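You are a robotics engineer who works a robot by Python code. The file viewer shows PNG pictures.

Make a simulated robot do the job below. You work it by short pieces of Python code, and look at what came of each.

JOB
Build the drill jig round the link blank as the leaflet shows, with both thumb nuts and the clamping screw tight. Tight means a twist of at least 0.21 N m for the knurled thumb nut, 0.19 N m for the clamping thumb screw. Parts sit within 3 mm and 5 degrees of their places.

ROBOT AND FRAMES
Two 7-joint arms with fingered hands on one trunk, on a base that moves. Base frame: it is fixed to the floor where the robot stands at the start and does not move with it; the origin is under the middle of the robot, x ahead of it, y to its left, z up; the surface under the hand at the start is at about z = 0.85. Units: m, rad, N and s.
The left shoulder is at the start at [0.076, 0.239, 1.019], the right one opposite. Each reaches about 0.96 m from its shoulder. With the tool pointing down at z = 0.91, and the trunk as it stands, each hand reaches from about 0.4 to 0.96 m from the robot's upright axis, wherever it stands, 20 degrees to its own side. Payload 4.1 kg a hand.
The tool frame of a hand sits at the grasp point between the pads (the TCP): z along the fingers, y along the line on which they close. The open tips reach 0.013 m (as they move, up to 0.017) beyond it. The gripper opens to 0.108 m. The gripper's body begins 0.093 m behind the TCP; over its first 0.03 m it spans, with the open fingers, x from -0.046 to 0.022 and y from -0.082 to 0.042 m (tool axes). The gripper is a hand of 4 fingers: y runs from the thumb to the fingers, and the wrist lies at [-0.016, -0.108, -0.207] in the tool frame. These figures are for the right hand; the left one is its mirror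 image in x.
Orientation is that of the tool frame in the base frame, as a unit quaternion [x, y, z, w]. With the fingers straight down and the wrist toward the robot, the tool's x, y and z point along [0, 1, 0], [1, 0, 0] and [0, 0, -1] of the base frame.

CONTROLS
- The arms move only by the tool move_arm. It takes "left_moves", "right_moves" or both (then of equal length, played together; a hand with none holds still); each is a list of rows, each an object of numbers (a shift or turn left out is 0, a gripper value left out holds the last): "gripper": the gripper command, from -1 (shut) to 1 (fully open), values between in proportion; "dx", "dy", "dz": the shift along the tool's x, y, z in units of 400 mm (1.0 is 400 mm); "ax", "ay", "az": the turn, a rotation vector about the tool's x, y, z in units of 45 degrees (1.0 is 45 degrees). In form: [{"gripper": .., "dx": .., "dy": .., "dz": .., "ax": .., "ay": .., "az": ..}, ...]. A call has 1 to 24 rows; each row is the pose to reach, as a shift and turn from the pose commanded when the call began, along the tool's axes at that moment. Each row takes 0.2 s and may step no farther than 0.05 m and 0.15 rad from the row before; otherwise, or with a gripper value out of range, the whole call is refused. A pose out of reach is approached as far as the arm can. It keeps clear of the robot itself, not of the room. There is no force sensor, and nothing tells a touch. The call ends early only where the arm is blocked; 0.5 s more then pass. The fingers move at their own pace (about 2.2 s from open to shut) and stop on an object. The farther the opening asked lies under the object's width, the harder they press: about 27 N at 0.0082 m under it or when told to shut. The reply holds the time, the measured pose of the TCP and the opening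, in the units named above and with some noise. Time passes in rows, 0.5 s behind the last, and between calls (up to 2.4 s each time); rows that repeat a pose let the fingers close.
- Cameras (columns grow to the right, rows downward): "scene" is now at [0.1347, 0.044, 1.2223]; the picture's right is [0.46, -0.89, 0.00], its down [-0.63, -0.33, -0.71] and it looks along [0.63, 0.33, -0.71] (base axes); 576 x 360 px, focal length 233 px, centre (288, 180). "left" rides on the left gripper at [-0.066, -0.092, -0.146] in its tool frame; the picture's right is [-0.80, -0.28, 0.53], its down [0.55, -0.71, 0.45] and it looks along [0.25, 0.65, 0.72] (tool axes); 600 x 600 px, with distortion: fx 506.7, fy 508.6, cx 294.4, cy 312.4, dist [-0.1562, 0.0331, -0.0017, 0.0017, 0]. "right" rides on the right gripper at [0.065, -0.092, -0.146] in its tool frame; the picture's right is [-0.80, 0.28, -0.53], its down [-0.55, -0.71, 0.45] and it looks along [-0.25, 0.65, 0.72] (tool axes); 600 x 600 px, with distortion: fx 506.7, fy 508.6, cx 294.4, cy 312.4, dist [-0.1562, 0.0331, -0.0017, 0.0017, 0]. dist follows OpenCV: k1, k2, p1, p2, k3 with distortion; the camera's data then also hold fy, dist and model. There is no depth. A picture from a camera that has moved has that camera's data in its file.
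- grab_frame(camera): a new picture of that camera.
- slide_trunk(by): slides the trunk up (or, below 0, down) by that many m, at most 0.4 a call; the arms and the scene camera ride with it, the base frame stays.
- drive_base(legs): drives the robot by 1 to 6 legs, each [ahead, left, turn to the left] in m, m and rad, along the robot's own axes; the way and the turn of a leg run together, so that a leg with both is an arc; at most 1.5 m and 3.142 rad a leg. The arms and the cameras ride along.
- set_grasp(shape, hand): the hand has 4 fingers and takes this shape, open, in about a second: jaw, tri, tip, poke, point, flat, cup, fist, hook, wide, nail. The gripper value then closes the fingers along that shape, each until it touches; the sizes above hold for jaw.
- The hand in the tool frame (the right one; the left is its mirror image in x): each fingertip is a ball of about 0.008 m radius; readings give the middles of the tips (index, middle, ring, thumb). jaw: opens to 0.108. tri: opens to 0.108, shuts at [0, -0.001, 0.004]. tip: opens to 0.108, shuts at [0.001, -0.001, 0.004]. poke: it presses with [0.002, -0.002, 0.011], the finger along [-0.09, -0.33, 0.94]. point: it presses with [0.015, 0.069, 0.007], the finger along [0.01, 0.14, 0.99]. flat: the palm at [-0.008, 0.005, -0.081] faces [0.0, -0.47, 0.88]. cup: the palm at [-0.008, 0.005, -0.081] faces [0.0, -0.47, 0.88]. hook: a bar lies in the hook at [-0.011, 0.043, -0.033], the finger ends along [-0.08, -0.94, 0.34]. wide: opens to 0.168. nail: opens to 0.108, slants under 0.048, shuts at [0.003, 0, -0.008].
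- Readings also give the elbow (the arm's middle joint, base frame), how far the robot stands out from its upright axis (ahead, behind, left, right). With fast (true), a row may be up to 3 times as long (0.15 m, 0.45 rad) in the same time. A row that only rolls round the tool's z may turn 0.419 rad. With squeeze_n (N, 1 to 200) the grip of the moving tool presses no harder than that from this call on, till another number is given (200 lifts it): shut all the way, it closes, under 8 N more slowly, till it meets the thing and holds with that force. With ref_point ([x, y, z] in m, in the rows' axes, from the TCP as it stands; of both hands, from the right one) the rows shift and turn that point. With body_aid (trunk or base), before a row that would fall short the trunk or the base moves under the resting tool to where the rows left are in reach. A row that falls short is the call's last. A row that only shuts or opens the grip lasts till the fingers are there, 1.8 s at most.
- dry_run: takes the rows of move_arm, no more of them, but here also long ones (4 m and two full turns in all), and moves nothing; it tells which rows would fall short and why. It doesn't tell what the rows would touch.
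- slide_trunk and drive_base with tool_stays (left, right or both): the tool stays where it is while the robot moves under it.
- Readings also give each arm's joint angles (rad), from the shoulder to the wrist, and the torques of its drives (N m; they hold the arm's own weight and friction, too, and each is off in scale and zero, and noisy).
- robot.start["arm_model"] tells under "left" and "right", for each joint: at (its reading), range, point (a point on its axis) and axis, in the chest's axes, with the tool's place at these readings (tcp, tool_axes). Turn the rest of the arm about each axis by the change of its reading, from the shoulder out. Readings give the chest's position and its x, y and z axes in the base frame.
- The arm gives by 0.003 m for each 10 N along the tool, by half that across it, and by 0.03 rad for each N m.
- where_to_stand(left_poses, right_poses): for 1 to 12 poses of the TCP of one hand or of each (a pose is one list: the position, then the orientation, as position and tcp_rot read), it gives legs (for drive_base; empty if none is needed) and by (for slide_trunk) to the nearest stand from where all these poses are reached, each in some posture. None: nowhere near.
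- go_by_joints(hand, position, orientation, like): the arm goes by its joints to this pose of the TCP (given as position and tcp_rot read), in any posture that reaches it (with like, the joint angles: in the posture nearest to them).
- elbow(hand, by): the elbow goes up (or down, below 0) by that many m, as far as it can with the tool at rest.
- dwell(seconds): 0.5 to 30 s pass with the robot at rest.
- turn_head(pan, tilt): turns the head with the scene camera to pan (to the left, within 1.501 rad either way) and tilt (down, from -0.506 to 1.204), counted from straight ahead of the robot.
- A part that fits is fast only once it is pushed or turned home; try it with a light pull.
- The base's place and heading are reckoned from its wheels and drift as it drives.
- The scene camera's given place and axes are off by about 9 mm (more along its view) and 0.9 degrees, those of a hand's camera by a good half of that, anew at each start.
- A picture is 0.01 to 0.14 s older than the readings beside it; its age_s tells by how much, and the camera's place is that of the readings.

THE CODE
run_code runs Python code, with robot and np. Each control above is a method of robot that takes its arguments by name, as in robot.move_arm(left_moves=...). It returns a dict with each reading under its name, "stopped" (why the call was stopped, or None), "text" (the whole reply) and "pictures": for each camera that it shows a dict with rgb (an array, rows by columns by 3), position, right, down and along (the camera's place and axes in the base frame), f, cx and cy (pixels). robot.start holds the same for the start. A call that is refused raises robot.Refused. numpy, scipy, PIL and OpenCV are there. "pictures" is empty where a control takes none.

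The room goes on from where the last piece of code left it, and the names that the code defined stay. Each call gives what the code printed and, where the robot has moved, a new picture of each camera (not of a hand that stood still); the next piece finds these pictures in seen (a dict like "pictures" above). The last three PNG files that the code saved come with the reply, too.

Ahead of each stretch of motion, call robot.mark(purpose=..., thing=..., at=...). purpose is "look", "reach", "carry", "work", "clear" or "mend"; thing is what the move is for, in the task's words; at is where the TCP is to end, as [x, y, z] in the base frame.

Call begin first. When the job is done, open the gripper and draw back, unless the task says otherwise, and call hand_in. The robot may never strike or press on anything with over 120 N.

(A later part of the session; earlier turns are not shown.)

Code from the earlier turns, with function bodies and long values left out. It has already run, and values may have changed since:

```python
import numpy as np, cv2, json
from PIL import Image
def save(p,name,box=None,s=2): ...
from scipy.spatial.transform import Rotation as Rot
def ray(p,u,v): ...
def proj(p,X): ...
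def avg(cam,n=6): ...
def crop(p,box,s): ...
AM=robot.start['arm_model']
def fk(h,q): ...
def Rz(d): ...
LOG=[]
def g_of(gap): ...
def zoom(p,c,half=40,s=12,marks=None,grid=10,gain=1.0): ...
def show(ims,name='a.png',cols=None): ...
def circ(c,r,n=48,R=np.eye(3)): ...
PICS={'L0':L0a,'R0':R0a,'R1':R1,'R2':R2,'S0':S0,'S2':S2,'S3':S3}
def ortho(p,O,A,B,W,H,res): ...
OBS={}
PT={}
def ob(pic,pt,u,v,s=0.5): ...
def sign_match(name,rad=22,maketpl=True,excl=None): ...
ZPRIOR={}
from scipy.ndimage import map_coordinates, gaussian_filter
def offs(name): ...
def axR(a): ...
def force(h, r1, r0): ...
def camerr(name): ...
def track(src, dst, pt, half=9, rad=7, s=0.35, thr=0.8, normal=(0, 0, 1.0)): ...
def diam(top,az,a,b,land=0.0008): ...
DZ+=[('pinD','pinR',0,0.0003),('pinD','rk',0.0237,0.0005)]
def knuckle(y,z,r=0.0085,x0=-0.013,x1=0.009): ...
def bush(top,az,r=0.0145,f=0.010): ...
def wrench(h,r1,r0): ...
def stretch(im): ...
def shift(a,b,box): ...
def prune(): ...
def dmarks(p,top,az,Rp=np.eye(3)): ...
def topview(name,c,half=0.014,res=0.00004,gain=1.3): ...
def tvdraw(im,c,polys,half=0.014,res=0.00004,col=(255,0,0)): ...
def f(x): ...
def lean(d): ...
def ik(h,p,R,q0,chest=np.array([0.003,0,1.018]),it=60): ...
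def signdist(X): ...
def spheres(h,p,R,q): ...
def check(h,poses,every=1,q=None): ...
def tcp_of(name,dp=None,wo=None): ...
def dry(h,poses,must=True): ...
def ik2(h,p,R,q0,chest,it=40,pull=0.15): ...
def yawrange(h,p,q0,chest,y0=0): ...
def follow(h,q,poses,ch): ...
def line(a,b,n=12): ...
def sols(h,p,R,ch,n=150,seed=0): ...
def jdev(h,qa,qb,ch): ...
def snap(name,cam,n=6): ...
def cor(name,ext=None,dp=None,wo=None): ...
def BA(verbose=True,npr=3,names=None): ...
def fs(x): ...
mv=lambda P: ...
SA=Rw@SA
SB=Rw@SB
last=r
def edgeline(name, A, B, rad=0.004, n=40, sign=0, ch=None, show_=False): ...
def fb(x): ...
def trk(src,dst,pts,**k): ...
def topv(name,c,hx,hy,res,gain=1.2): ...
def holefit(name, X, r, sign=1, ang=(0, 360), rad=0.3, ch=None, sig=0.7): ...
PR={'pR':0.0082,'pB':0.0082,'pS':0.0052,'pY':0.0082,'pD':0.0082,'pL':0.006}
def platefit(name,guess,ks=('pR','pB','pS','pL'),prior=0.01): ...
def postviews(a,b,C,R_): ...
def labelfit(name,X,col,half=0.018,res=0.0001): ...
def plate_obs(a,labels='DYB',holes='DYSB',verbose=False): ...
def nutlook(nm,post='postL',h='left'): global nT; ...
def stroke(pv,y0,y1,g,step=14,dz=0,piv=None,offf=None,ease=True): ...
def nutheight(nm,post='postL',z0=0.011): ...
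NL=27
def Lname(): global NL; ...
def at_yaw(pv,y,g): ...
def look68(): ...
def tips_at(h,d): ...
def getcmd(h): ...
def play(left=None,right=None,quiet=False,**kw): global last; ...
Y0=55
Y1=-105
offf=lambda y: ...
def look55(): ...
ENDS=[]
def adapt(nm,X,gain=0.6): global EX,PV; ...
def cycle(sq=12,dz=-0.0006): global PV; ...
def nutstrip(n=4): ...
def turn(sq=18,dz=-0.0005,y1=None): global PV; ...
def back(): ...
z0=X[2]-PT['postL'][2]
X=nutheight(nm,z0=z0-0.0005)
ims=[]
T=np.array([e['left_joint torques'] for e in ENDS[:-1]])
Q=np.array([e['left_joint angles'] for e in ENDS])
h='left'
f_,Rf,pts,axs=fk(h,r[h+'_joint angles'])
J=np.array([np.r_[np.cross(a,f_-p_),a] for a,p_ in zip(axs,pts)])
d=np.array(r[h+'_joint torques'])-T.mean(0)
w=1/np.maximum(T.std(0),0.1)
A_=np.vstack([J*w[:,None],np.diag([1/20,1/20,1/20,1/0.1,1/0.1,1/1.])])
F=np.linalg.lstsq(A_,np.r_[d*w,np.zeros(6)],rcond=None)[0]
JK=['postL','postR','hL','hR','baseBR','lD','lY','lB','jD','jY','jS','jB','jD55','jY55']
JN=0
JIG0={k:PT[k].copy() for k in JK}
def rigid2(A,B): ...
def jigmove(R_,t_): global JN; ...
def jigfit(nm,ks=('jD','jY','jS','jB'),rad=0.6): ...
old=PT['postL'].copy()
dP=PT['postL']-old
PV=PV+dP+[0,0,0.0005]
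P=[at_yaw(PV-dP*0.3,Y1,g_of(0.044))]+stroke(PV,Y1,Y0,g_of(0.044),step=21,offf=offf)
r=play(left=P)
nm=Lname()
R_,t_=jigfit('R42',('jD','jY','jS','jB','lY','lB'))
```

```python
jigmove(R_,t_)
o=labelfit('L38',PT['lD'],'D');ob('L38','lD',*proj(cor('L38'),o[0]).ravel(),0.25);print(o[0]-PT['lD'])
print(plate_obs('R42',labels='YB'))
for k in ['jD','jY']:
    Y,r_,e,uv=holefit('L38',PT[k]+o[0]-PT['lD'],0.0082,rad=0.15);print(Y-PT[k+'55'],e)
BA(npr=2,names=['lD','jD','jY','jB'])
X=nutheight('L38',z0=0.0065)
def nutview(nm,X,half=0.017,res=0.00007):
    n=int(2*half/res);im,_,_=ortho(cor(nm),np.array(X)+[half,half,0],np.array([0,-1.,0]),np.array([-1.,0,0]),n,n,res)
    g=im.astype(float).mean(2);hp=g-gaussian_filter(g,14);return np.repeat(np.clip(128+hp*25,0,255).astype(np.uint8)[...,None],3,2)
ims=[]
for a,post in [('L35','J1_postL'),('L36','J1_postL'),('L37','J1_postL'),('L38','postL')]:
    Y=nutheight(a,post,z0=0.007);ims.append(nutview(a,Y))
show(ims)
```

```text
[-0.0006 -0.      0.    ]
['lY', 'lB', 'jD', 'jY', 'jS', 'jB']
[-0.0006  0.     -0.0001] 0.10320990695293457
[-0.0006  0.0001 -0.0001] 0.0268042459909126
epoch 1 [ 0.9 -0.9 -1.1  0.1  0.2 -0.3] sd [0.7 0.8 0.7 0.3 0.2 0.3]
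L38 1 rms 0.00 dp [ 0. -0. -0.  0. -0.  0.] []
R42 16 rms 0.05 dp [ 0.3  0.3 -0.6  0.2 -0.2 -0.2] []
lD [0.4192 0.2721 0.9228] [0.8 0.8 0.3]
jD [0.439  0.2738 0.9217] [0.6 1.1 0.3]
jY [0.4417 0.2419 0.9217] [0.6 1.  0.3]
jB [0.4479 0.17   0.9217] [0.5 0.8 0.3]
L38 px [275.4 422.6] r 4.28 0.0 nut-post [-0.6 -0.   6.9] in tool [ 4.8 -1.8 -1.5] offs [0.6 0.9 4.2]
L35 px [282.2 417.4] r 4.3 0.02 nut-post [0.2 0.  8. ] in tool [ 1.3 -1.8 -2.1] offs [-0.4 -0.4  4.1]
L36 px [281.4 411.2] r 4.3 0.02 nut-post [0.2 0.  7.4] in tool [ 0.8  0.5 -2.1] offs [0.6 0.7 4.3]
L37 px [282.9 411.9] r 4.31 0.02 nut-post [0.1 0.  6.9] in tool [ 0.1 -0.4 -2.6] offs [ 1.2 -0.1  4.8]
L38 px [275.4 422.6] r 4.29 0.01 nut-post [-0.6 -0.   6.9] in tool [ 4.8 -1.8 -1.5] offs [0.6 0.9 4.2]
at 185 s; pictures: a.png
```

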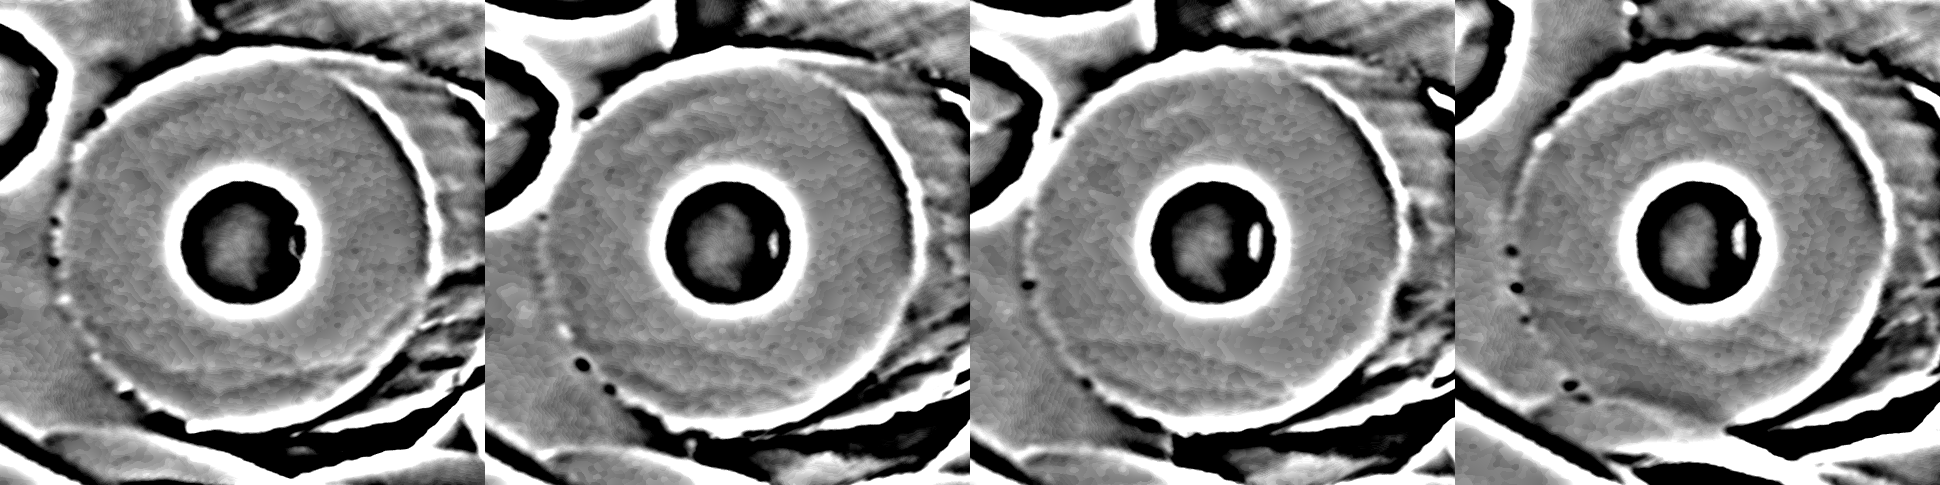

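```python
t,Rt=tcp_of('L38');e=X-(t+Rt@np.array([0.001,-0.0004,-0.0018]));print(e);PV=PV+e
robot.mark(purpose='work',thing='knurled thumb nut',at=PV.tolist())
r=play(left=[at_yaw(PV,Y0,g_of(0.036)),at_yaw(PV,Y0,-1),at_yaw(PV,Y0,-1)],squeeze_n=27);ra=r;pa=avg('left',4);print(r['left_fingertips'])
r=play(left=[at_yaw(PV,y,-1) for y in (50,43,36,31)]);rb=r;pb=avg('left',4);print(r['left_fingertips'])
snap('R43','right');sign_match('R43');trk('R38','R43',['bY','bB','bR'],half=7,rad=5);BA(verbose=False)
R_,t_=jigfit('R43',('jD','jY','jS','jB','lY','lB'))
show([zoom(p,(290,415),83,5,gain=1.4,grid=0) for p in (pa,pb)])
```

```text
[-0.0039  0.001  -0.0003]
left t 187.4 pos [0.4374 0.3278 0.9396] err mm [ 1.8 -1.1 -1.4] rot err deg [-0.1  0.1 -0.4] gap 0.0179 
   q [-0.857, 2.548, 1.033, 2.22, 1.517, -1.459, 2.25] tau [19.04, 0.58, 7.78, -3.47, -0.89, -0.18, 0.01] stopped None
[[-0.0089, 0.0148, 0.0034], [0.0091, 0.0175, 0.004], [0.0277, -0.0073, -0.0671], [0.0011, -0.0191, 0.0026]]
left t 188.7 pos [0.4358 0.331  0.9408] err mm [ 0.9  1.4 -0.6] rot err deg [0.1 0.2 0.6] gap 0.0156 
   q [-0.88, 2.407, 1.033, 2.302, 1.328, -1.281, 1.906] tau [18.46, 2.44, 9.47, -3.56, -1.62, 0.45, -0.1] stopped None
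[[-0.0122, 0.0156, 0.0048], [0.0104, 0.0151, 0.0038], [0.0261, -0.0044, -0.0711], [0.0013, -0.018, 0.0022]]
jig fit n 6 turn 0.01 postL [-0.1  0.1  0. ] postR [-0.   0.1  0. ] res 0.09
at 189 s; pictures: scene, left, a.png
```

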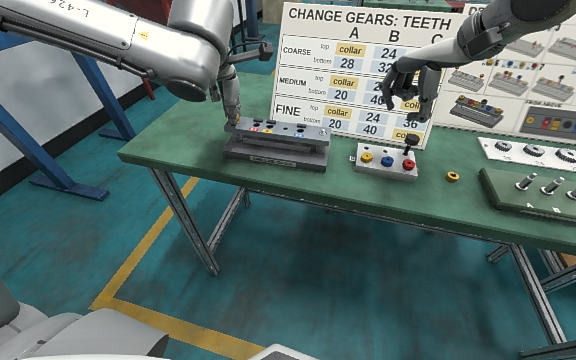

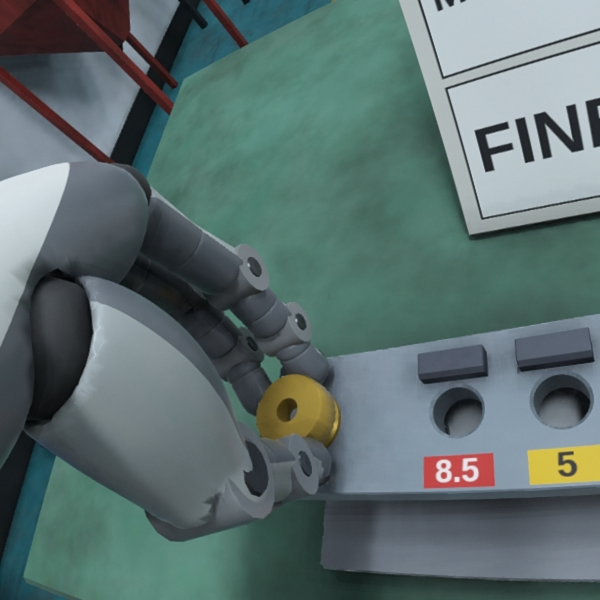

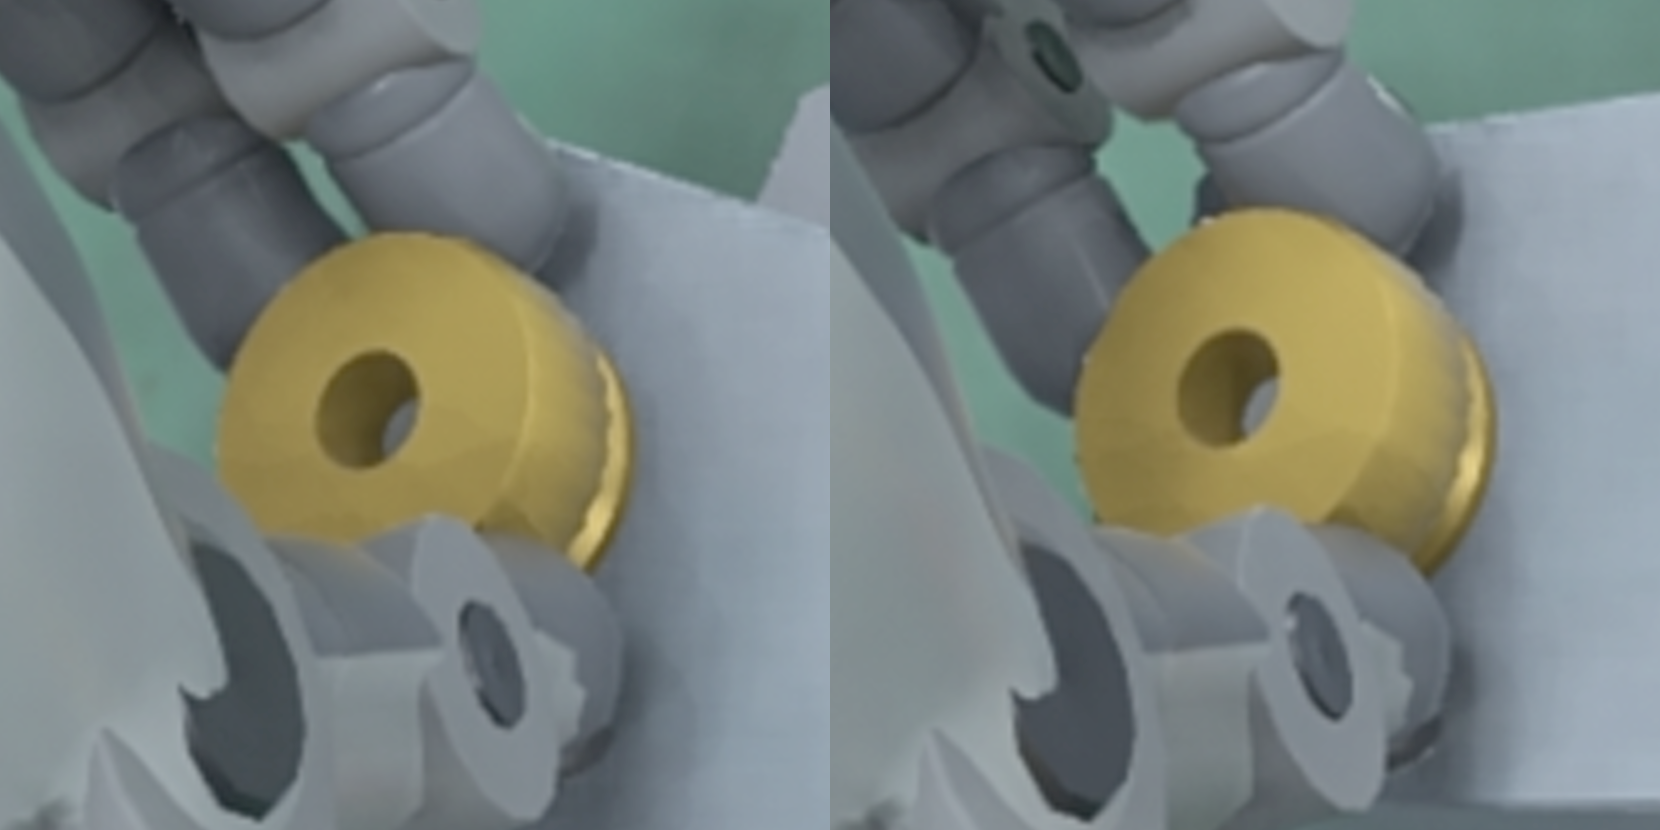

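```python
nm=Lname();snap(nm,'left');print(sign_match(nm),plate_obs(nm,'DY','DY'));print(plate_obs('R43',labels='YB'))
def siglm(nm):
    # bottom-left corner of the sign's frame line, by template from L21
    return track('L21',nm,'sgc',half=12,rad=6,normal=np.cross(SA,SB)/np.linalg.norm(np.cross(SA,SB)))
p=cor('L21');nS=np.cross(SA,SB);o,d=ray(p,422,252);PT['sgc']=o+d*((PT['sgFINE']-o)@nS)/(d@nS);ob('L21','sgc',422,252,0.3)
for a in ['L8','L22','L23','L24',nm]: print(a,siglm(a))
BA(npr=2,names=[])
for a in ['L21','L22','L23','L24','L28','L31','L34','L37','L38',nm]:
    t,Rt=tcp_of(a);print(a,np.round(np.degrees(Rot.from_matrix(Rt@PICS[a]['cmd'][1].T).as_rotvec()),2),np.round(offs(a)*1e3,1))
# gravity model of the wrist torques from all readings with a free hand
rows=[]
for L in LOG:
    r=L['r']
    if r['time_s']>96 and r['left_finger_gap']>0.035: rows.append(r)
rows+=ENDS[:-1]
def feats(r):
    f_,Rf,pts,axs=fk('left',r['left_joint angles']);g_=np.array([0,0,-1.]);F=np.zeros((3,4+3))
    for i,j in enumerate((4,5,6)):
        F[i,0]=axs[j]@np.cross(f_-pts[j],g_);F[i,1:4]=[axs[j]@np.cross(Rf[:,k],g_) for k in range(3)];F[i,4+i]=1
    return F
Fm=np.vstack([feats(r) for r in rows]);y=np.concatenate([r['left_joint torques'][4:] for r in rows]);th=np.linalg.lstsq(Fm,y,rcond=1e-4)[0];print(len(rows),(y-Fm@th).reshape(-1,3).std(0))
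for r in (ra,rb):
    f_,Rf,pts,axs=fk('left',r['left_joint angles']);print(np.round(np.array(r['left_joint torques'][4:])-feats(r)@th,2),np.round([np.r_[np.cross(a,f_-p_),a[2]] for a,p_ in zip(axs[4:],pts[4:])],2).tolist())
```

```text
0 ['lD', 'jD', 'jY']
['lY', 'lB', 'jD', 'jY', 'jS', 'jB']
L8 (array([ 0., -1.]), 0.99)
L22 (array([0.2, 0. ]), 0.99)
L23 (array([-0.2, -0.2]), 1.0)
L24 (array([0., 0.]), 0.99)
L39 (array([-1.2, -1.2]), 0.99)
epoch 1 [ 0.8 -0.9 -1.1  0.1  0.2 -0.3] sd [0.7 0.8 0.7 0.3 0.2 0.3]
R43 17 rms 0.06 dp [ 0.1  0.2 -0.5 -0.2 -0.3  0.1] []
L39 4 rms 0.12 dp [-0.9  0.5  0.4  0.4  0.3  0.2] []
L21 [-0.18  0.03  0.02] [-1.7  2.9  5. ]
L22 [-0.2   0.12 -0.05] [-0.3  1.8  4.8]
L23 [-0.21  0.01 -0.06] [0.2 1.9 4.6]
L24 [-0.18 -0.12 -0.08] [0.  2.1 1.6]
L28 [ 0.27  0.04 -0.13] [1.5 0.5 3.4]
L31 [-0.03 -0.    0.16] [1.5 0.  3.6]
L34 [ 0.04 -0.23  0.16] [0.8 0.4 4.4]
L37 [ 0.22 -0.1   0.06] [ 1.2 -0.2  4.9]
L38 [-0.12 -0.08 -0.12] [0.3 0.7 4.2]
L39 [0.17 0.1  0.44] [1.2 0.  4.4]
24 [0.2086 0.2671 0.1012]
[ 0.38  0.05 -0.03] [[-0.18, -0.01, -0.14, 0.46], [0.07, -0.22, -0.06, -0.47], [0.04, -0.01, 0.01, 0.8]]
[-0.39  0.41 -0.19] [[-0.16, -0.0, -0.15, 0.42], [0.05, -0.23, -0.02, -0.57], [0.03, -0.03, 0.01, 0.8]]
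at 189 s; pictures: none, as the robot has not moved
```

```python
need=JIG0['postL']-PT['postL'];need[2]=0;print(need)
robot.mark(purpose='mend',thing='jig base',at=(PV+need).tolist())
PVb=PV.copy();sh=np.array([need[0]+0.0025,0,0])
r=play(left=[at_yaw(PVb+sh*u,y,-1) for u,y in ((0.2,27),(0.45,23),(0.7,19),(0.9,16),(1,14))]);rc=r;pc_=avg('left',4);print(r['left_fingertips'])
f_,Rf,pts,axs=fk('left',r['left_joint angles']);print(np.round(np.array(r['left_joint torques'][4:])-feats(r)@th,2),np.round([np.r_[np.cross(a,f_-p_),a[2]] for a,p_ in zip(axs[4:],pts[4:])],2).tolist())
snap('R44','right');sign_match('R44');trk('R38','R44',['bY','bB','bR'],half=7,rad=5);BA(verbose=False)
save(PICS['R44'],'b.png',(0,0,240,320),3)
def jigfit2(nm):
    # start from the labels, which are found over a wide range
    A_,B_=[],[]
    for k in ['lD','lY','lB']:
        o=labelfit(nm,PT[k],k[1],half=0.022)
        if o and 195<o[1]<238: A_.append(PT[k]);B_.append(o[0])
    R_,t_=rigid2(A_,B_)
    for k in ['jD','jY','jS','jB']:
        Y,r_,e,uv=holefit(nm,R_@PT[k]+t_,PR['p'+k[1]],rad=0.25)
        if e<0.2 and abs(r_-PR['p'+k[1]])<0.0004: A_.append(PT[k]);B_.append(Y)
    R_,t_=rigid2(A_,B_);print('jig n',len(A_),'from start: postL',np.round((R_@PT['postL']+t_-JIG0['postL'])*1e3,1),'postR',np.round((R_@PT['postR']+t_-JIG0['postR'])*1e3,1),'res',np.round(np.abs(np.array(A_)@R_.T+t_-B_).max()*1e3,2));return R_,t_
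R_,t_=jigfit2('R44')
show([zoom(p,(290,415),83,4,gain=1.4,grid=0) for p in (pa,pb,pc_)])
```

```text
[ 0.0078 -0.0007  0.    ]
left t 190.2 pos [0.4418 0.3319 0.94  ] err mm [-2.9  1.8 -1.7] rot err deg [0.1 0.2 0.8] gap 0.0159 
   q [-0.862, 2.339, 0.977, 2.293, 1.276, -1.079, 1.613] tau [18.98, 2.38, 9.27, -9.85, -3.75, 0.5, 0.02] stopped None
[[-0.0079, 0.0114, 0.0034], [0.0094, 0.0111, 0.0026], [0.0261, -0.0044, -0.0711], [0.0013, -0.0237, 0.0033]]
[-2.6   0.28 -0.07] [[-0.14, -0.01, -0.14, 0.4], [0.04, -0.23, 0.01, -0.6], [0.02, -0.03, 0.01, 0.8]]
jig n 6 from start: postL [-7.8  0.5 -0. ] postR [ 0.5  1.  -0. ] res 1.51
at 190 s; pictures: scene, left, b.png, a.png
```

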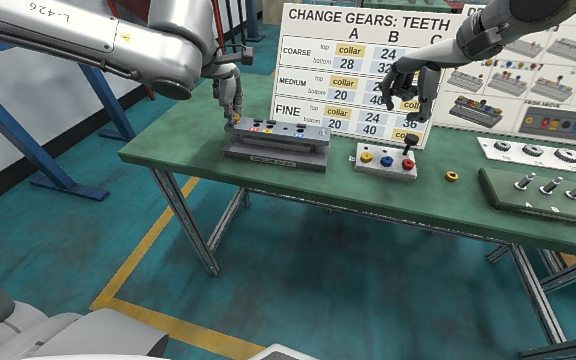

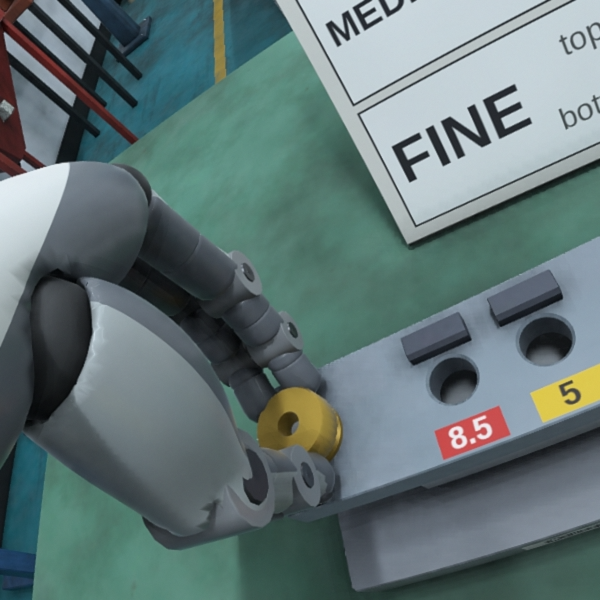

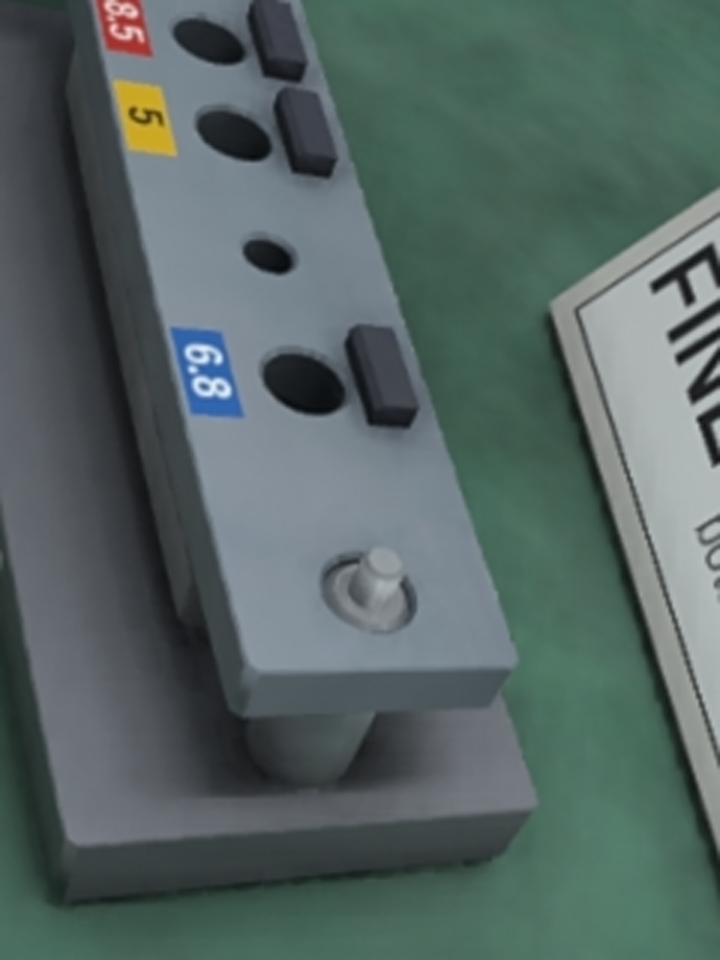

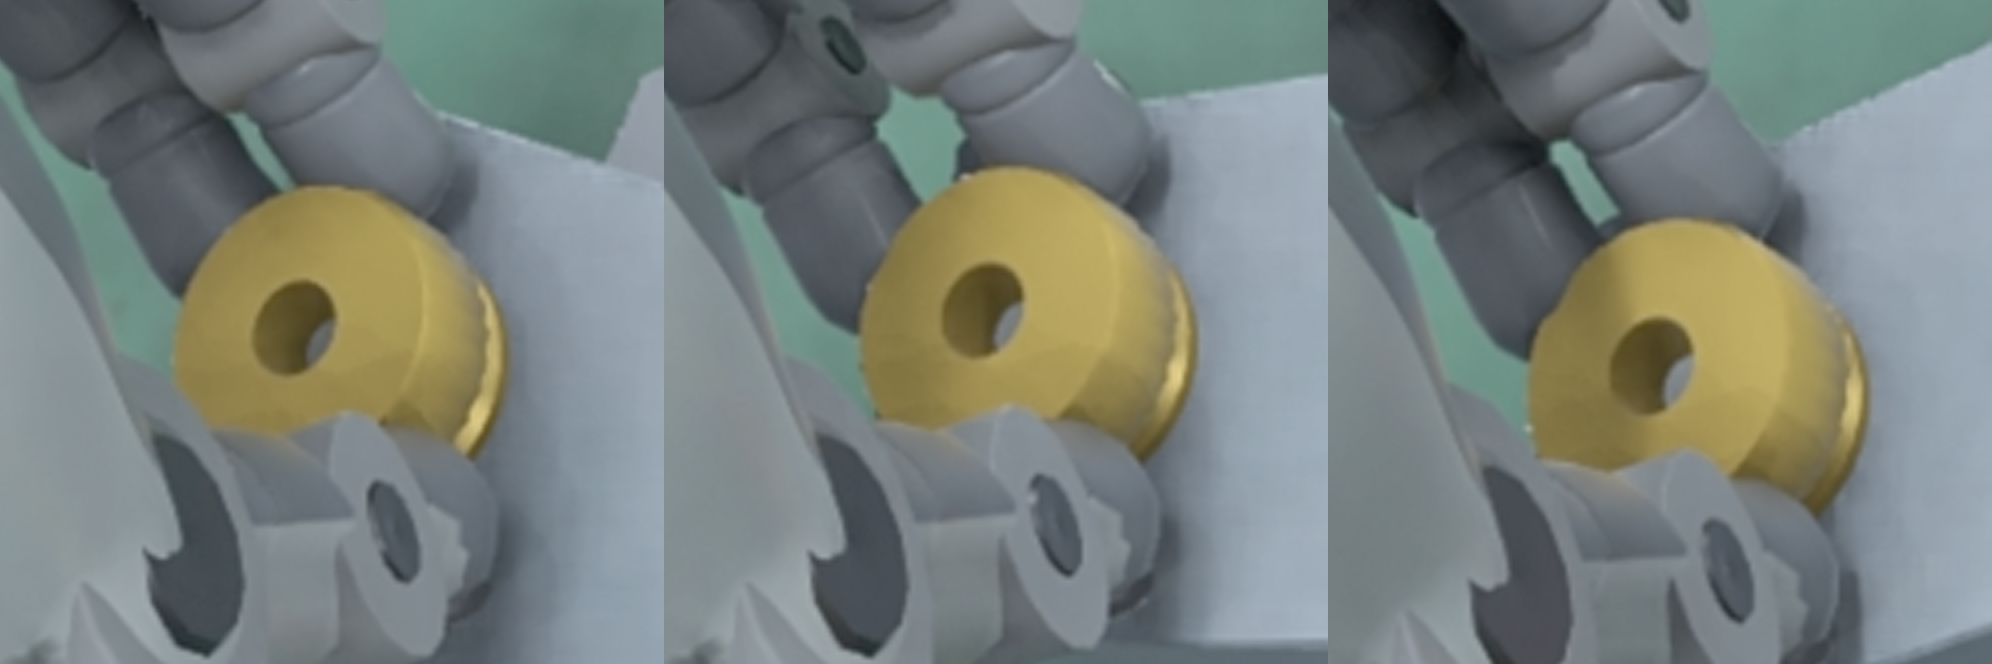

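```python
r=play(left=[at_yaw(PVb+sh+[x,0,0],y,-1) for x,y in ((0.0015,13),(0.003,12),(0.004,11.5))]);print(r['left_fingertips'])
print(np.round(np.array(r['left_joint torques'][4:])-feats(r)@th,2))
snap('R45','right');sign_match('R45');trk('R38','R45',['bY','bB','bR'],half=7,rad=5);BA(verbose=False)
def jigfit2(nm,labels=('lY','lB')):
    A_,B_=[],[]
    for k in labels:
        o=labelfit(nm,PT[k],k[1],half=0.022)
        if o and 195<o[1]<238: A_.append(PT[k]);B_.append(o[0])
    R_,t_=rigid2(A_,B_)
    for k in ['jD','jY','jS','jB']:
        Y,r_,e,uv=holefit(nm,R_@PT[k]+t_,PR['p'+k[1]],rad=0.25)
        if e<0.2 and abs(r_-PR['p'+k[1]])<0.0004: A_.append(PT[k]);B_.append(Y)
    R_,t_=rigid2(A_,B_);print('jig n',len(A_),'from start: postL',np.round((R_@PT['postL']+t_-JIG0['postL'])*1e3,1),'postR',np.round((R_@PT['postR']+t_-JIG0['postR'])*1e3,1),'res',np.round(np.abs(np.array(A_)@R_.T+t_-B_).max()*1e3,2));return R_,t_
R_,t_=jigfit2('R44');R_,t_=jigfit2('R45')
show([crop(PICS[a],(0,0,200,320),3) for a in ('R43','R44','R45')])
```

```text
left t 191.3 pos [0.4449 0.3299 0.9399] err mm [-3.7 -0.1 -1.8] rot err deg [-0.2  0.5  0.4] gap 0.0154 
   q [-0.866, 2.335, 0.976, 2.278, 1.285, -1.042, 1.555] tau [19.39, 3.25, 9.67, -10.74, -4.07, 0.54, 0.24] stopped None
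[[-0.0087, 0.0104, 0.0041], [0.0112, 0.0118, 0.0019], [0.0261, -0.0044, -0.0711], [0.0018, -0.0249, 0.0025]]
[-2.87  0.31  0.17]
jig n 5 from start: postL [-7.6  0.8 -0. ] postR [ 0.2  1.3 -0. ] res 0.1
jig n 5 from start: postL [-4.8  1.2 -0. ] postR [-0.3  1.5 -0. ] res 0.13
at 191 s; pictures: scene, left, a.png
```

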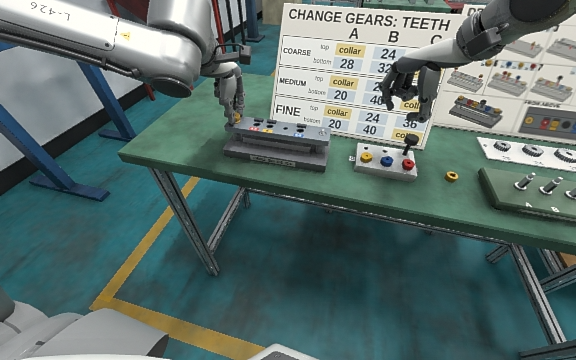

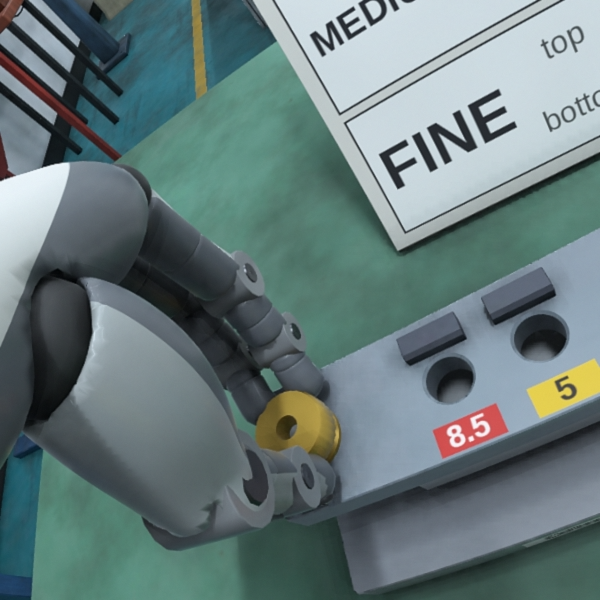

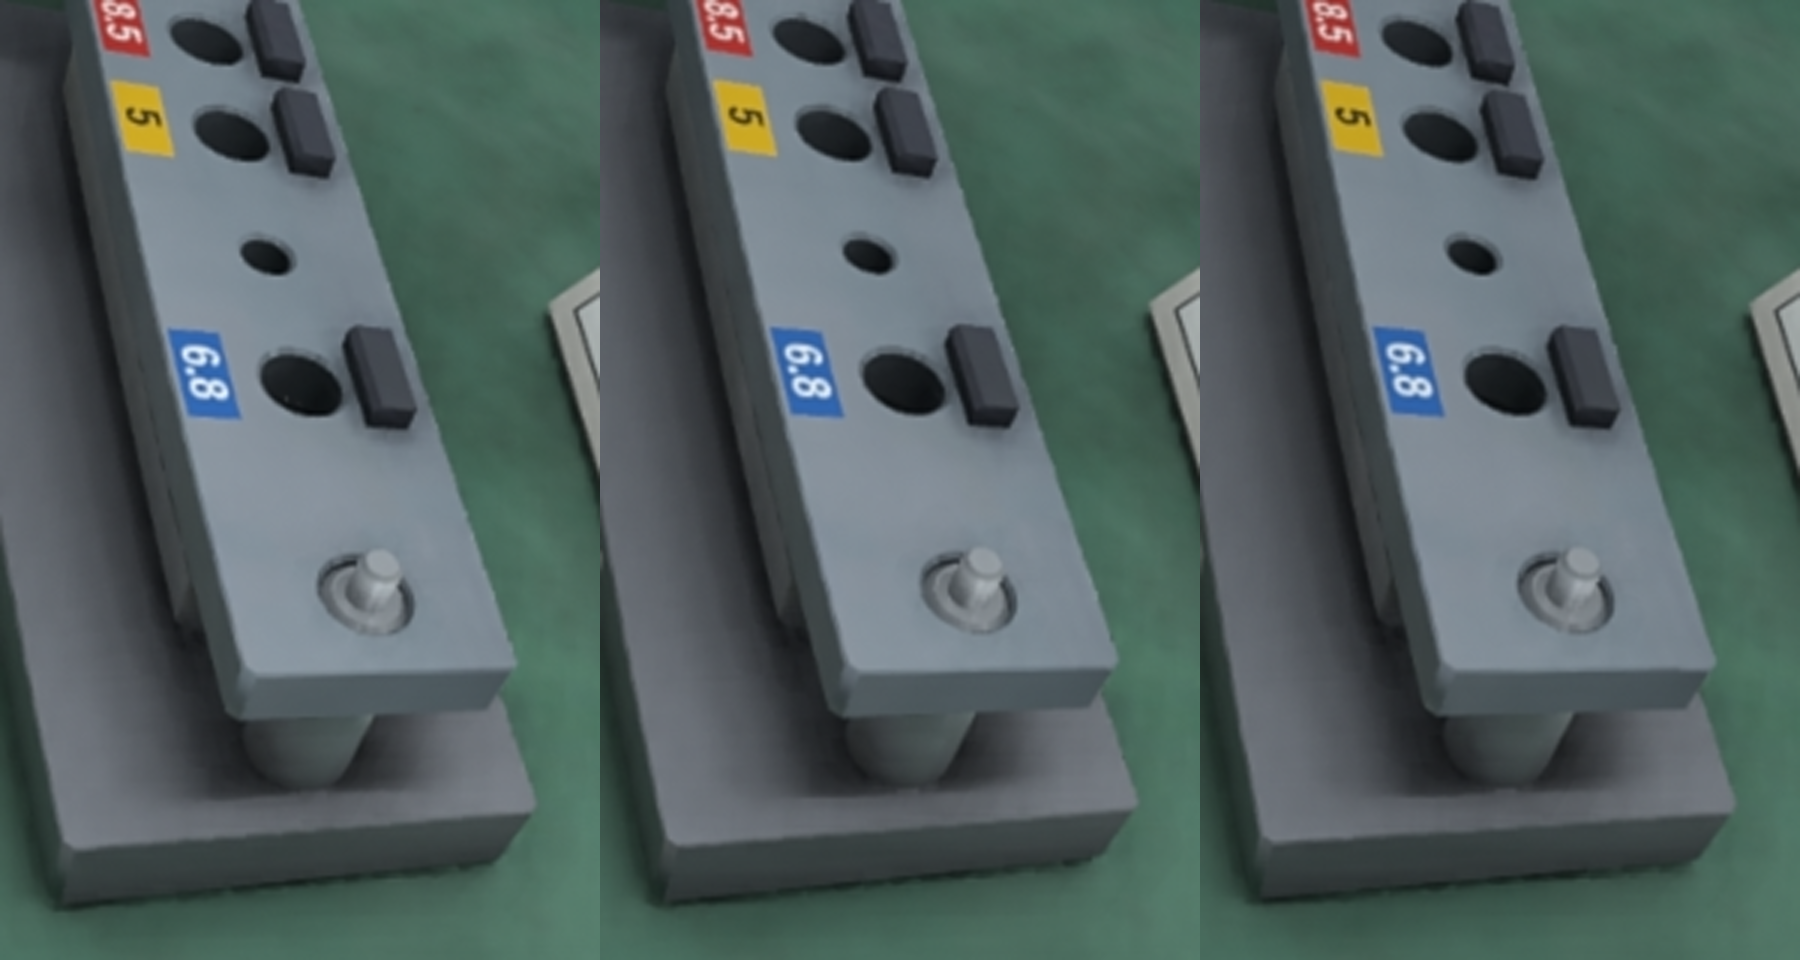

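```python
P=[at_yaw(PVb+sh+[x,yy,0],y,-1) for x,yy,y in ((0.0058,-0.0004,11),(0.0075,-0.0008,10.3),(0.0087,-0.001,9.8),(0.0087,-0.001,9.8))]
P+=[at_yaw(PVb+np.array([x,-0.0003,0]),9.8,-1) for x in (0.014,0.0095)]
r=play(left=P);print(r['left_fingertips'])
print(np.round(np.array(r['left_joint torques'][4:])-feats(r)@th,2))
snap('R46','right');sign_match('R46');trk('R38','R46',['bY','bB','bR'],half=7,rad=5);BA(verbose=False)
R_,t_=jigfit2('R46')
```

```text
left t 193.0 pos [0.4452 0.3314 0.9418] err mm [1.4 1.7 0.1] rot err deg [ 0.  -0.2  0.2] gap 0.014 
   q [-0.859, 2.316, 0.97, 2.292, 1.265, -1.026, 1.529] tau [17.78, 2.22, 8.26, -4.34, -1.45, -0.06, -0.17] stopped None
[[-0.0108, 0.0108, 0.0049], [0.0089, 0.0126, 0.0027], [0.0261, -0.0044, -0.0711], [0.0013, -0.0225, 0.0027]]
[-0.46 -0.31 -0.26]
jig n 5 from start: postL [-1.8  2.  -0. ] postR [-0.6  2.  -0. ] res 0.17
at 193 s; pictures: scene
```

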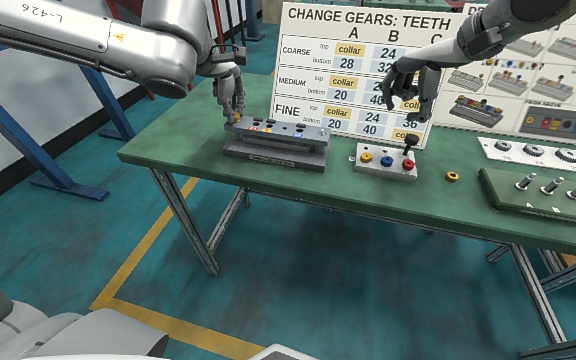

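```python
jigmove(R_,t_);print(plate_obs('R46',labels='YB'))
print({k:last[k] for k in ['right_joint angles','right_elbow','trunk travel left (down, up)','robot x, y, heading','stands out','chest position','chest axes','head pan, tilt']})
print(AM['right']['range']);print(np.round(AM['right']['point'],3),np.round(AM['right']['axis'],2))
f_,Rf,pts,axs=fk('right',last['right_joint angles']);print(np.round(pts,3),np.linalg.norm(pts[3]-pts[1]),np.linalg.norm(pts[5]-pts[3]))
print([a for a,b in OBS if b=='nut2'],PT['nut2'])
for a in [a for a,b in OBS if b=='nut2'][:2]: save(PICS[a],a+'.png',s=1.7)
save(PICS['S27'],'c.png',s=3)
```

```text
['lY', 'lB', 'jD', 'jY', 'jS', 'jB']
{'right_joint angles': [1.716, 1.068, -1.312, 1.695, -1.346, 1.021, -2.985], 'right_elbow': [0.2704, -0.4122, 1.1617], 'trunk travel left (down, up)': [-0.523, 0.417], 'robot x, y, heading': [-0.1199, 0.0364, -0.003], 'stands out': [0.654, 0.289, 0.606, 0.524], 'chest position': [-0.1103, 0.0386, 1.0163], 'chest axes': [[1.0, -0.0004, -0.0042], [0.0004, 1.0, -0.0003], [0.0042, 0.0002, 1.0]], 'head pan, tilt': [0.3, 0.799]}
[[-1.15192, 2.96706], [-0.40143, 2.56563], [-2.56563, 2.56563], [0.03491, 2.51327], [-2.86234, 2.86234], [-2.00713, 2.00713], [-3.00197, 3.00197]]
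[[ 0.066 -0.168  0.   ]
 [ 0.086 -0.232  0.029]
 [ 0.186 -0.257  0.081]
 [ 0.42  -0.284  0.212]
 [ 0.486 -0.215  0.266]
 [ 0.531  0.006  0.328]
 [ 0.564  0.006  0.284]] [[-0.   -0.96  0.29]
 [ 0.39 -0.27 -0.88]
 [ 0.86 -0.21  0.45]
 [-0.49 -0.2   0.85]
 [ 0.39  0.82  0.42]
 [-0.66  0.57 -0.5 ]
 [ 0.61  0.   -0.8 ]]
[[ 0.066 -0.168  0.   ]
 [ 0.088 -0.234  0.024]
 [ 0.17  -0.307  0.059]
 [ 0.38  -0.452  0.145]
 [ 0.461 -0.38   0.165]
 [ 0.526 -0.156  0.18 ]
 [ 0.548 -0.131  0.136]] 0.3841381731740715 0.33195709409231233
[] [ 0.8482 -0.071   0.8632]
at 193 s; pictures: c.png
```

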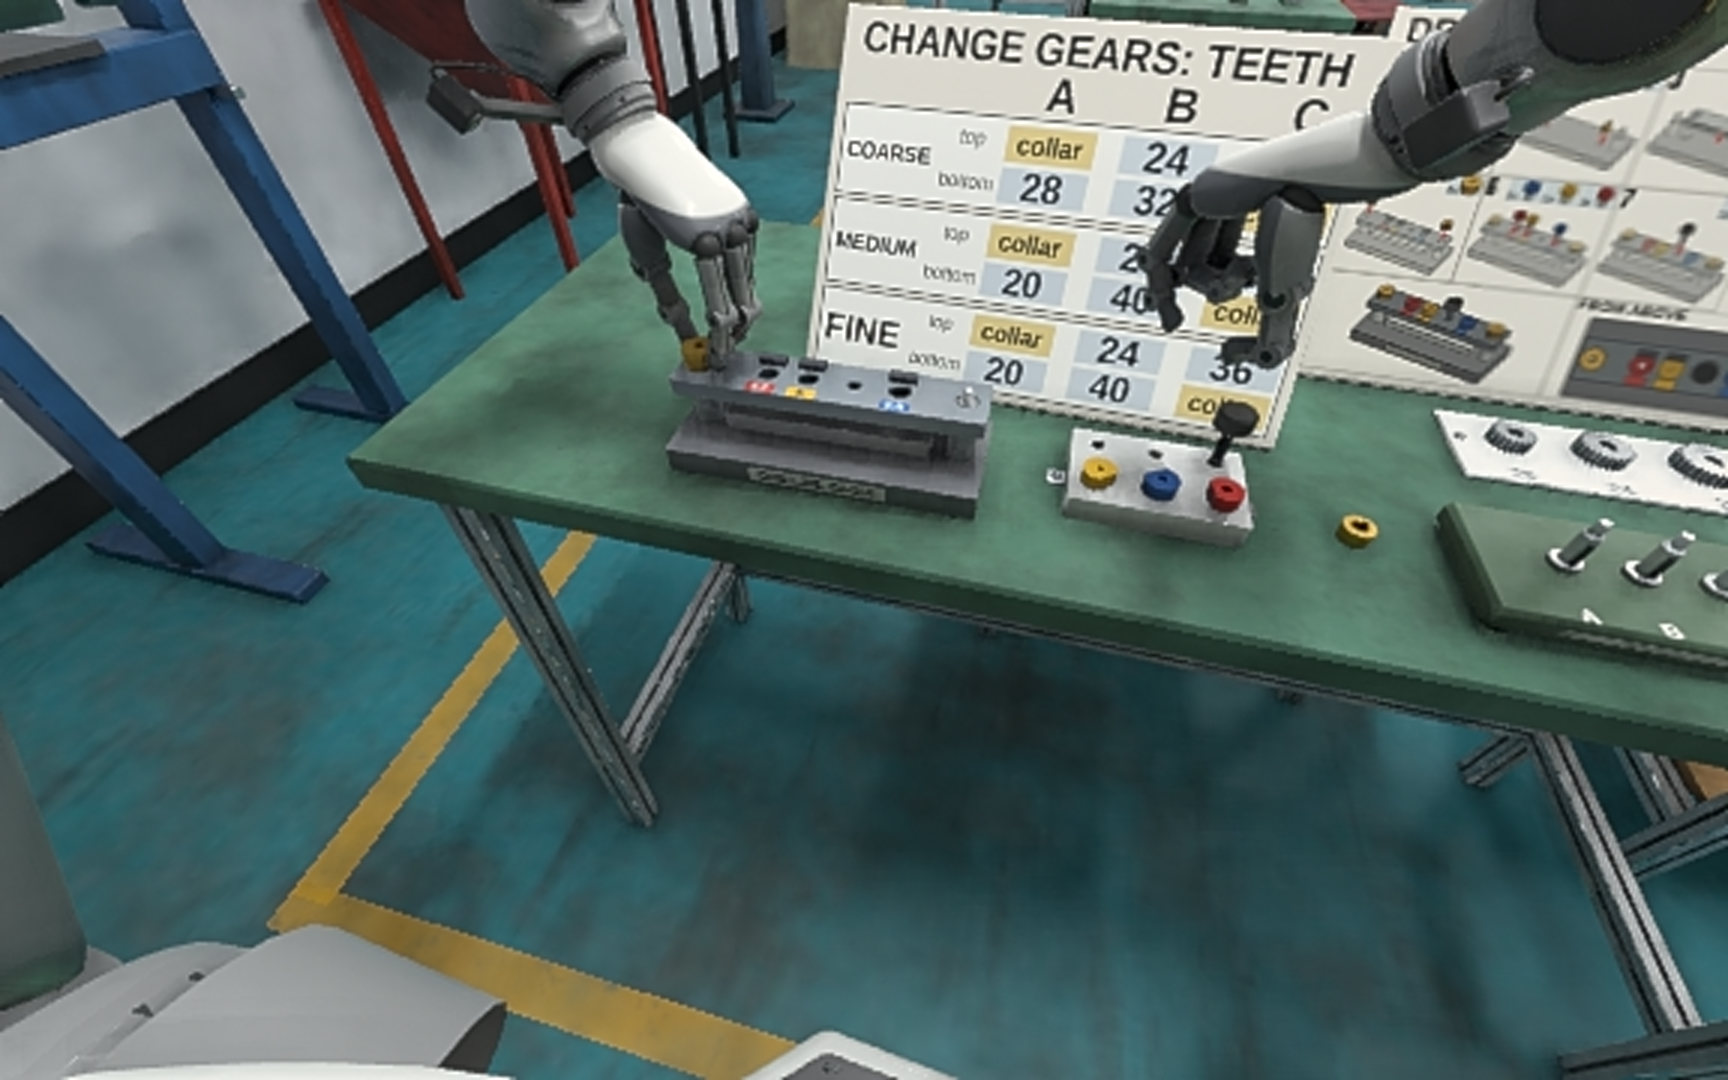

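```python
ims=[]
for a in PICS:
    p=cor(a)
    if p['cam']!='left': continue
    d=PT['nut2']-p['position'];u=proj(p,PT['nut2']).ravel()
    if d@p['along']/np.linalg.norm(d)>0.65 and 0<u[0]<600 and 0<u[1]<600 and p['position'][0]>0.6:
        print(a,u,p['position']);ims.append(a)
for a in ims[:2]:
    p=cor(a);im=cv2.resize(p['rgb'],None,fx=2,fy=2,interpolation=cv2.INTER_CUBIC);u=proj(p,PT['nut2']).ravel();cv2.circle(im,(int(u[0]*2),int(u[1]*2)),40,(255,0,0),1);Image.fromarray(im).save(a+'.png')
show([zoom(cor(a),proj(cor(a),PT['nut2']).ravel(),25,8,grid=0,gain=1.3) for a in ims]+[zoom(cor('S3'),proj(cor('S3'),np.array([0.465,-0.2,0.855])).ravel(),25,8,grid=0)])
```

```text
L2 [463.3285  23.7968] [0.6631 0.4662 1.0761]
at 193 s; pictures: L2.png, a.png
```

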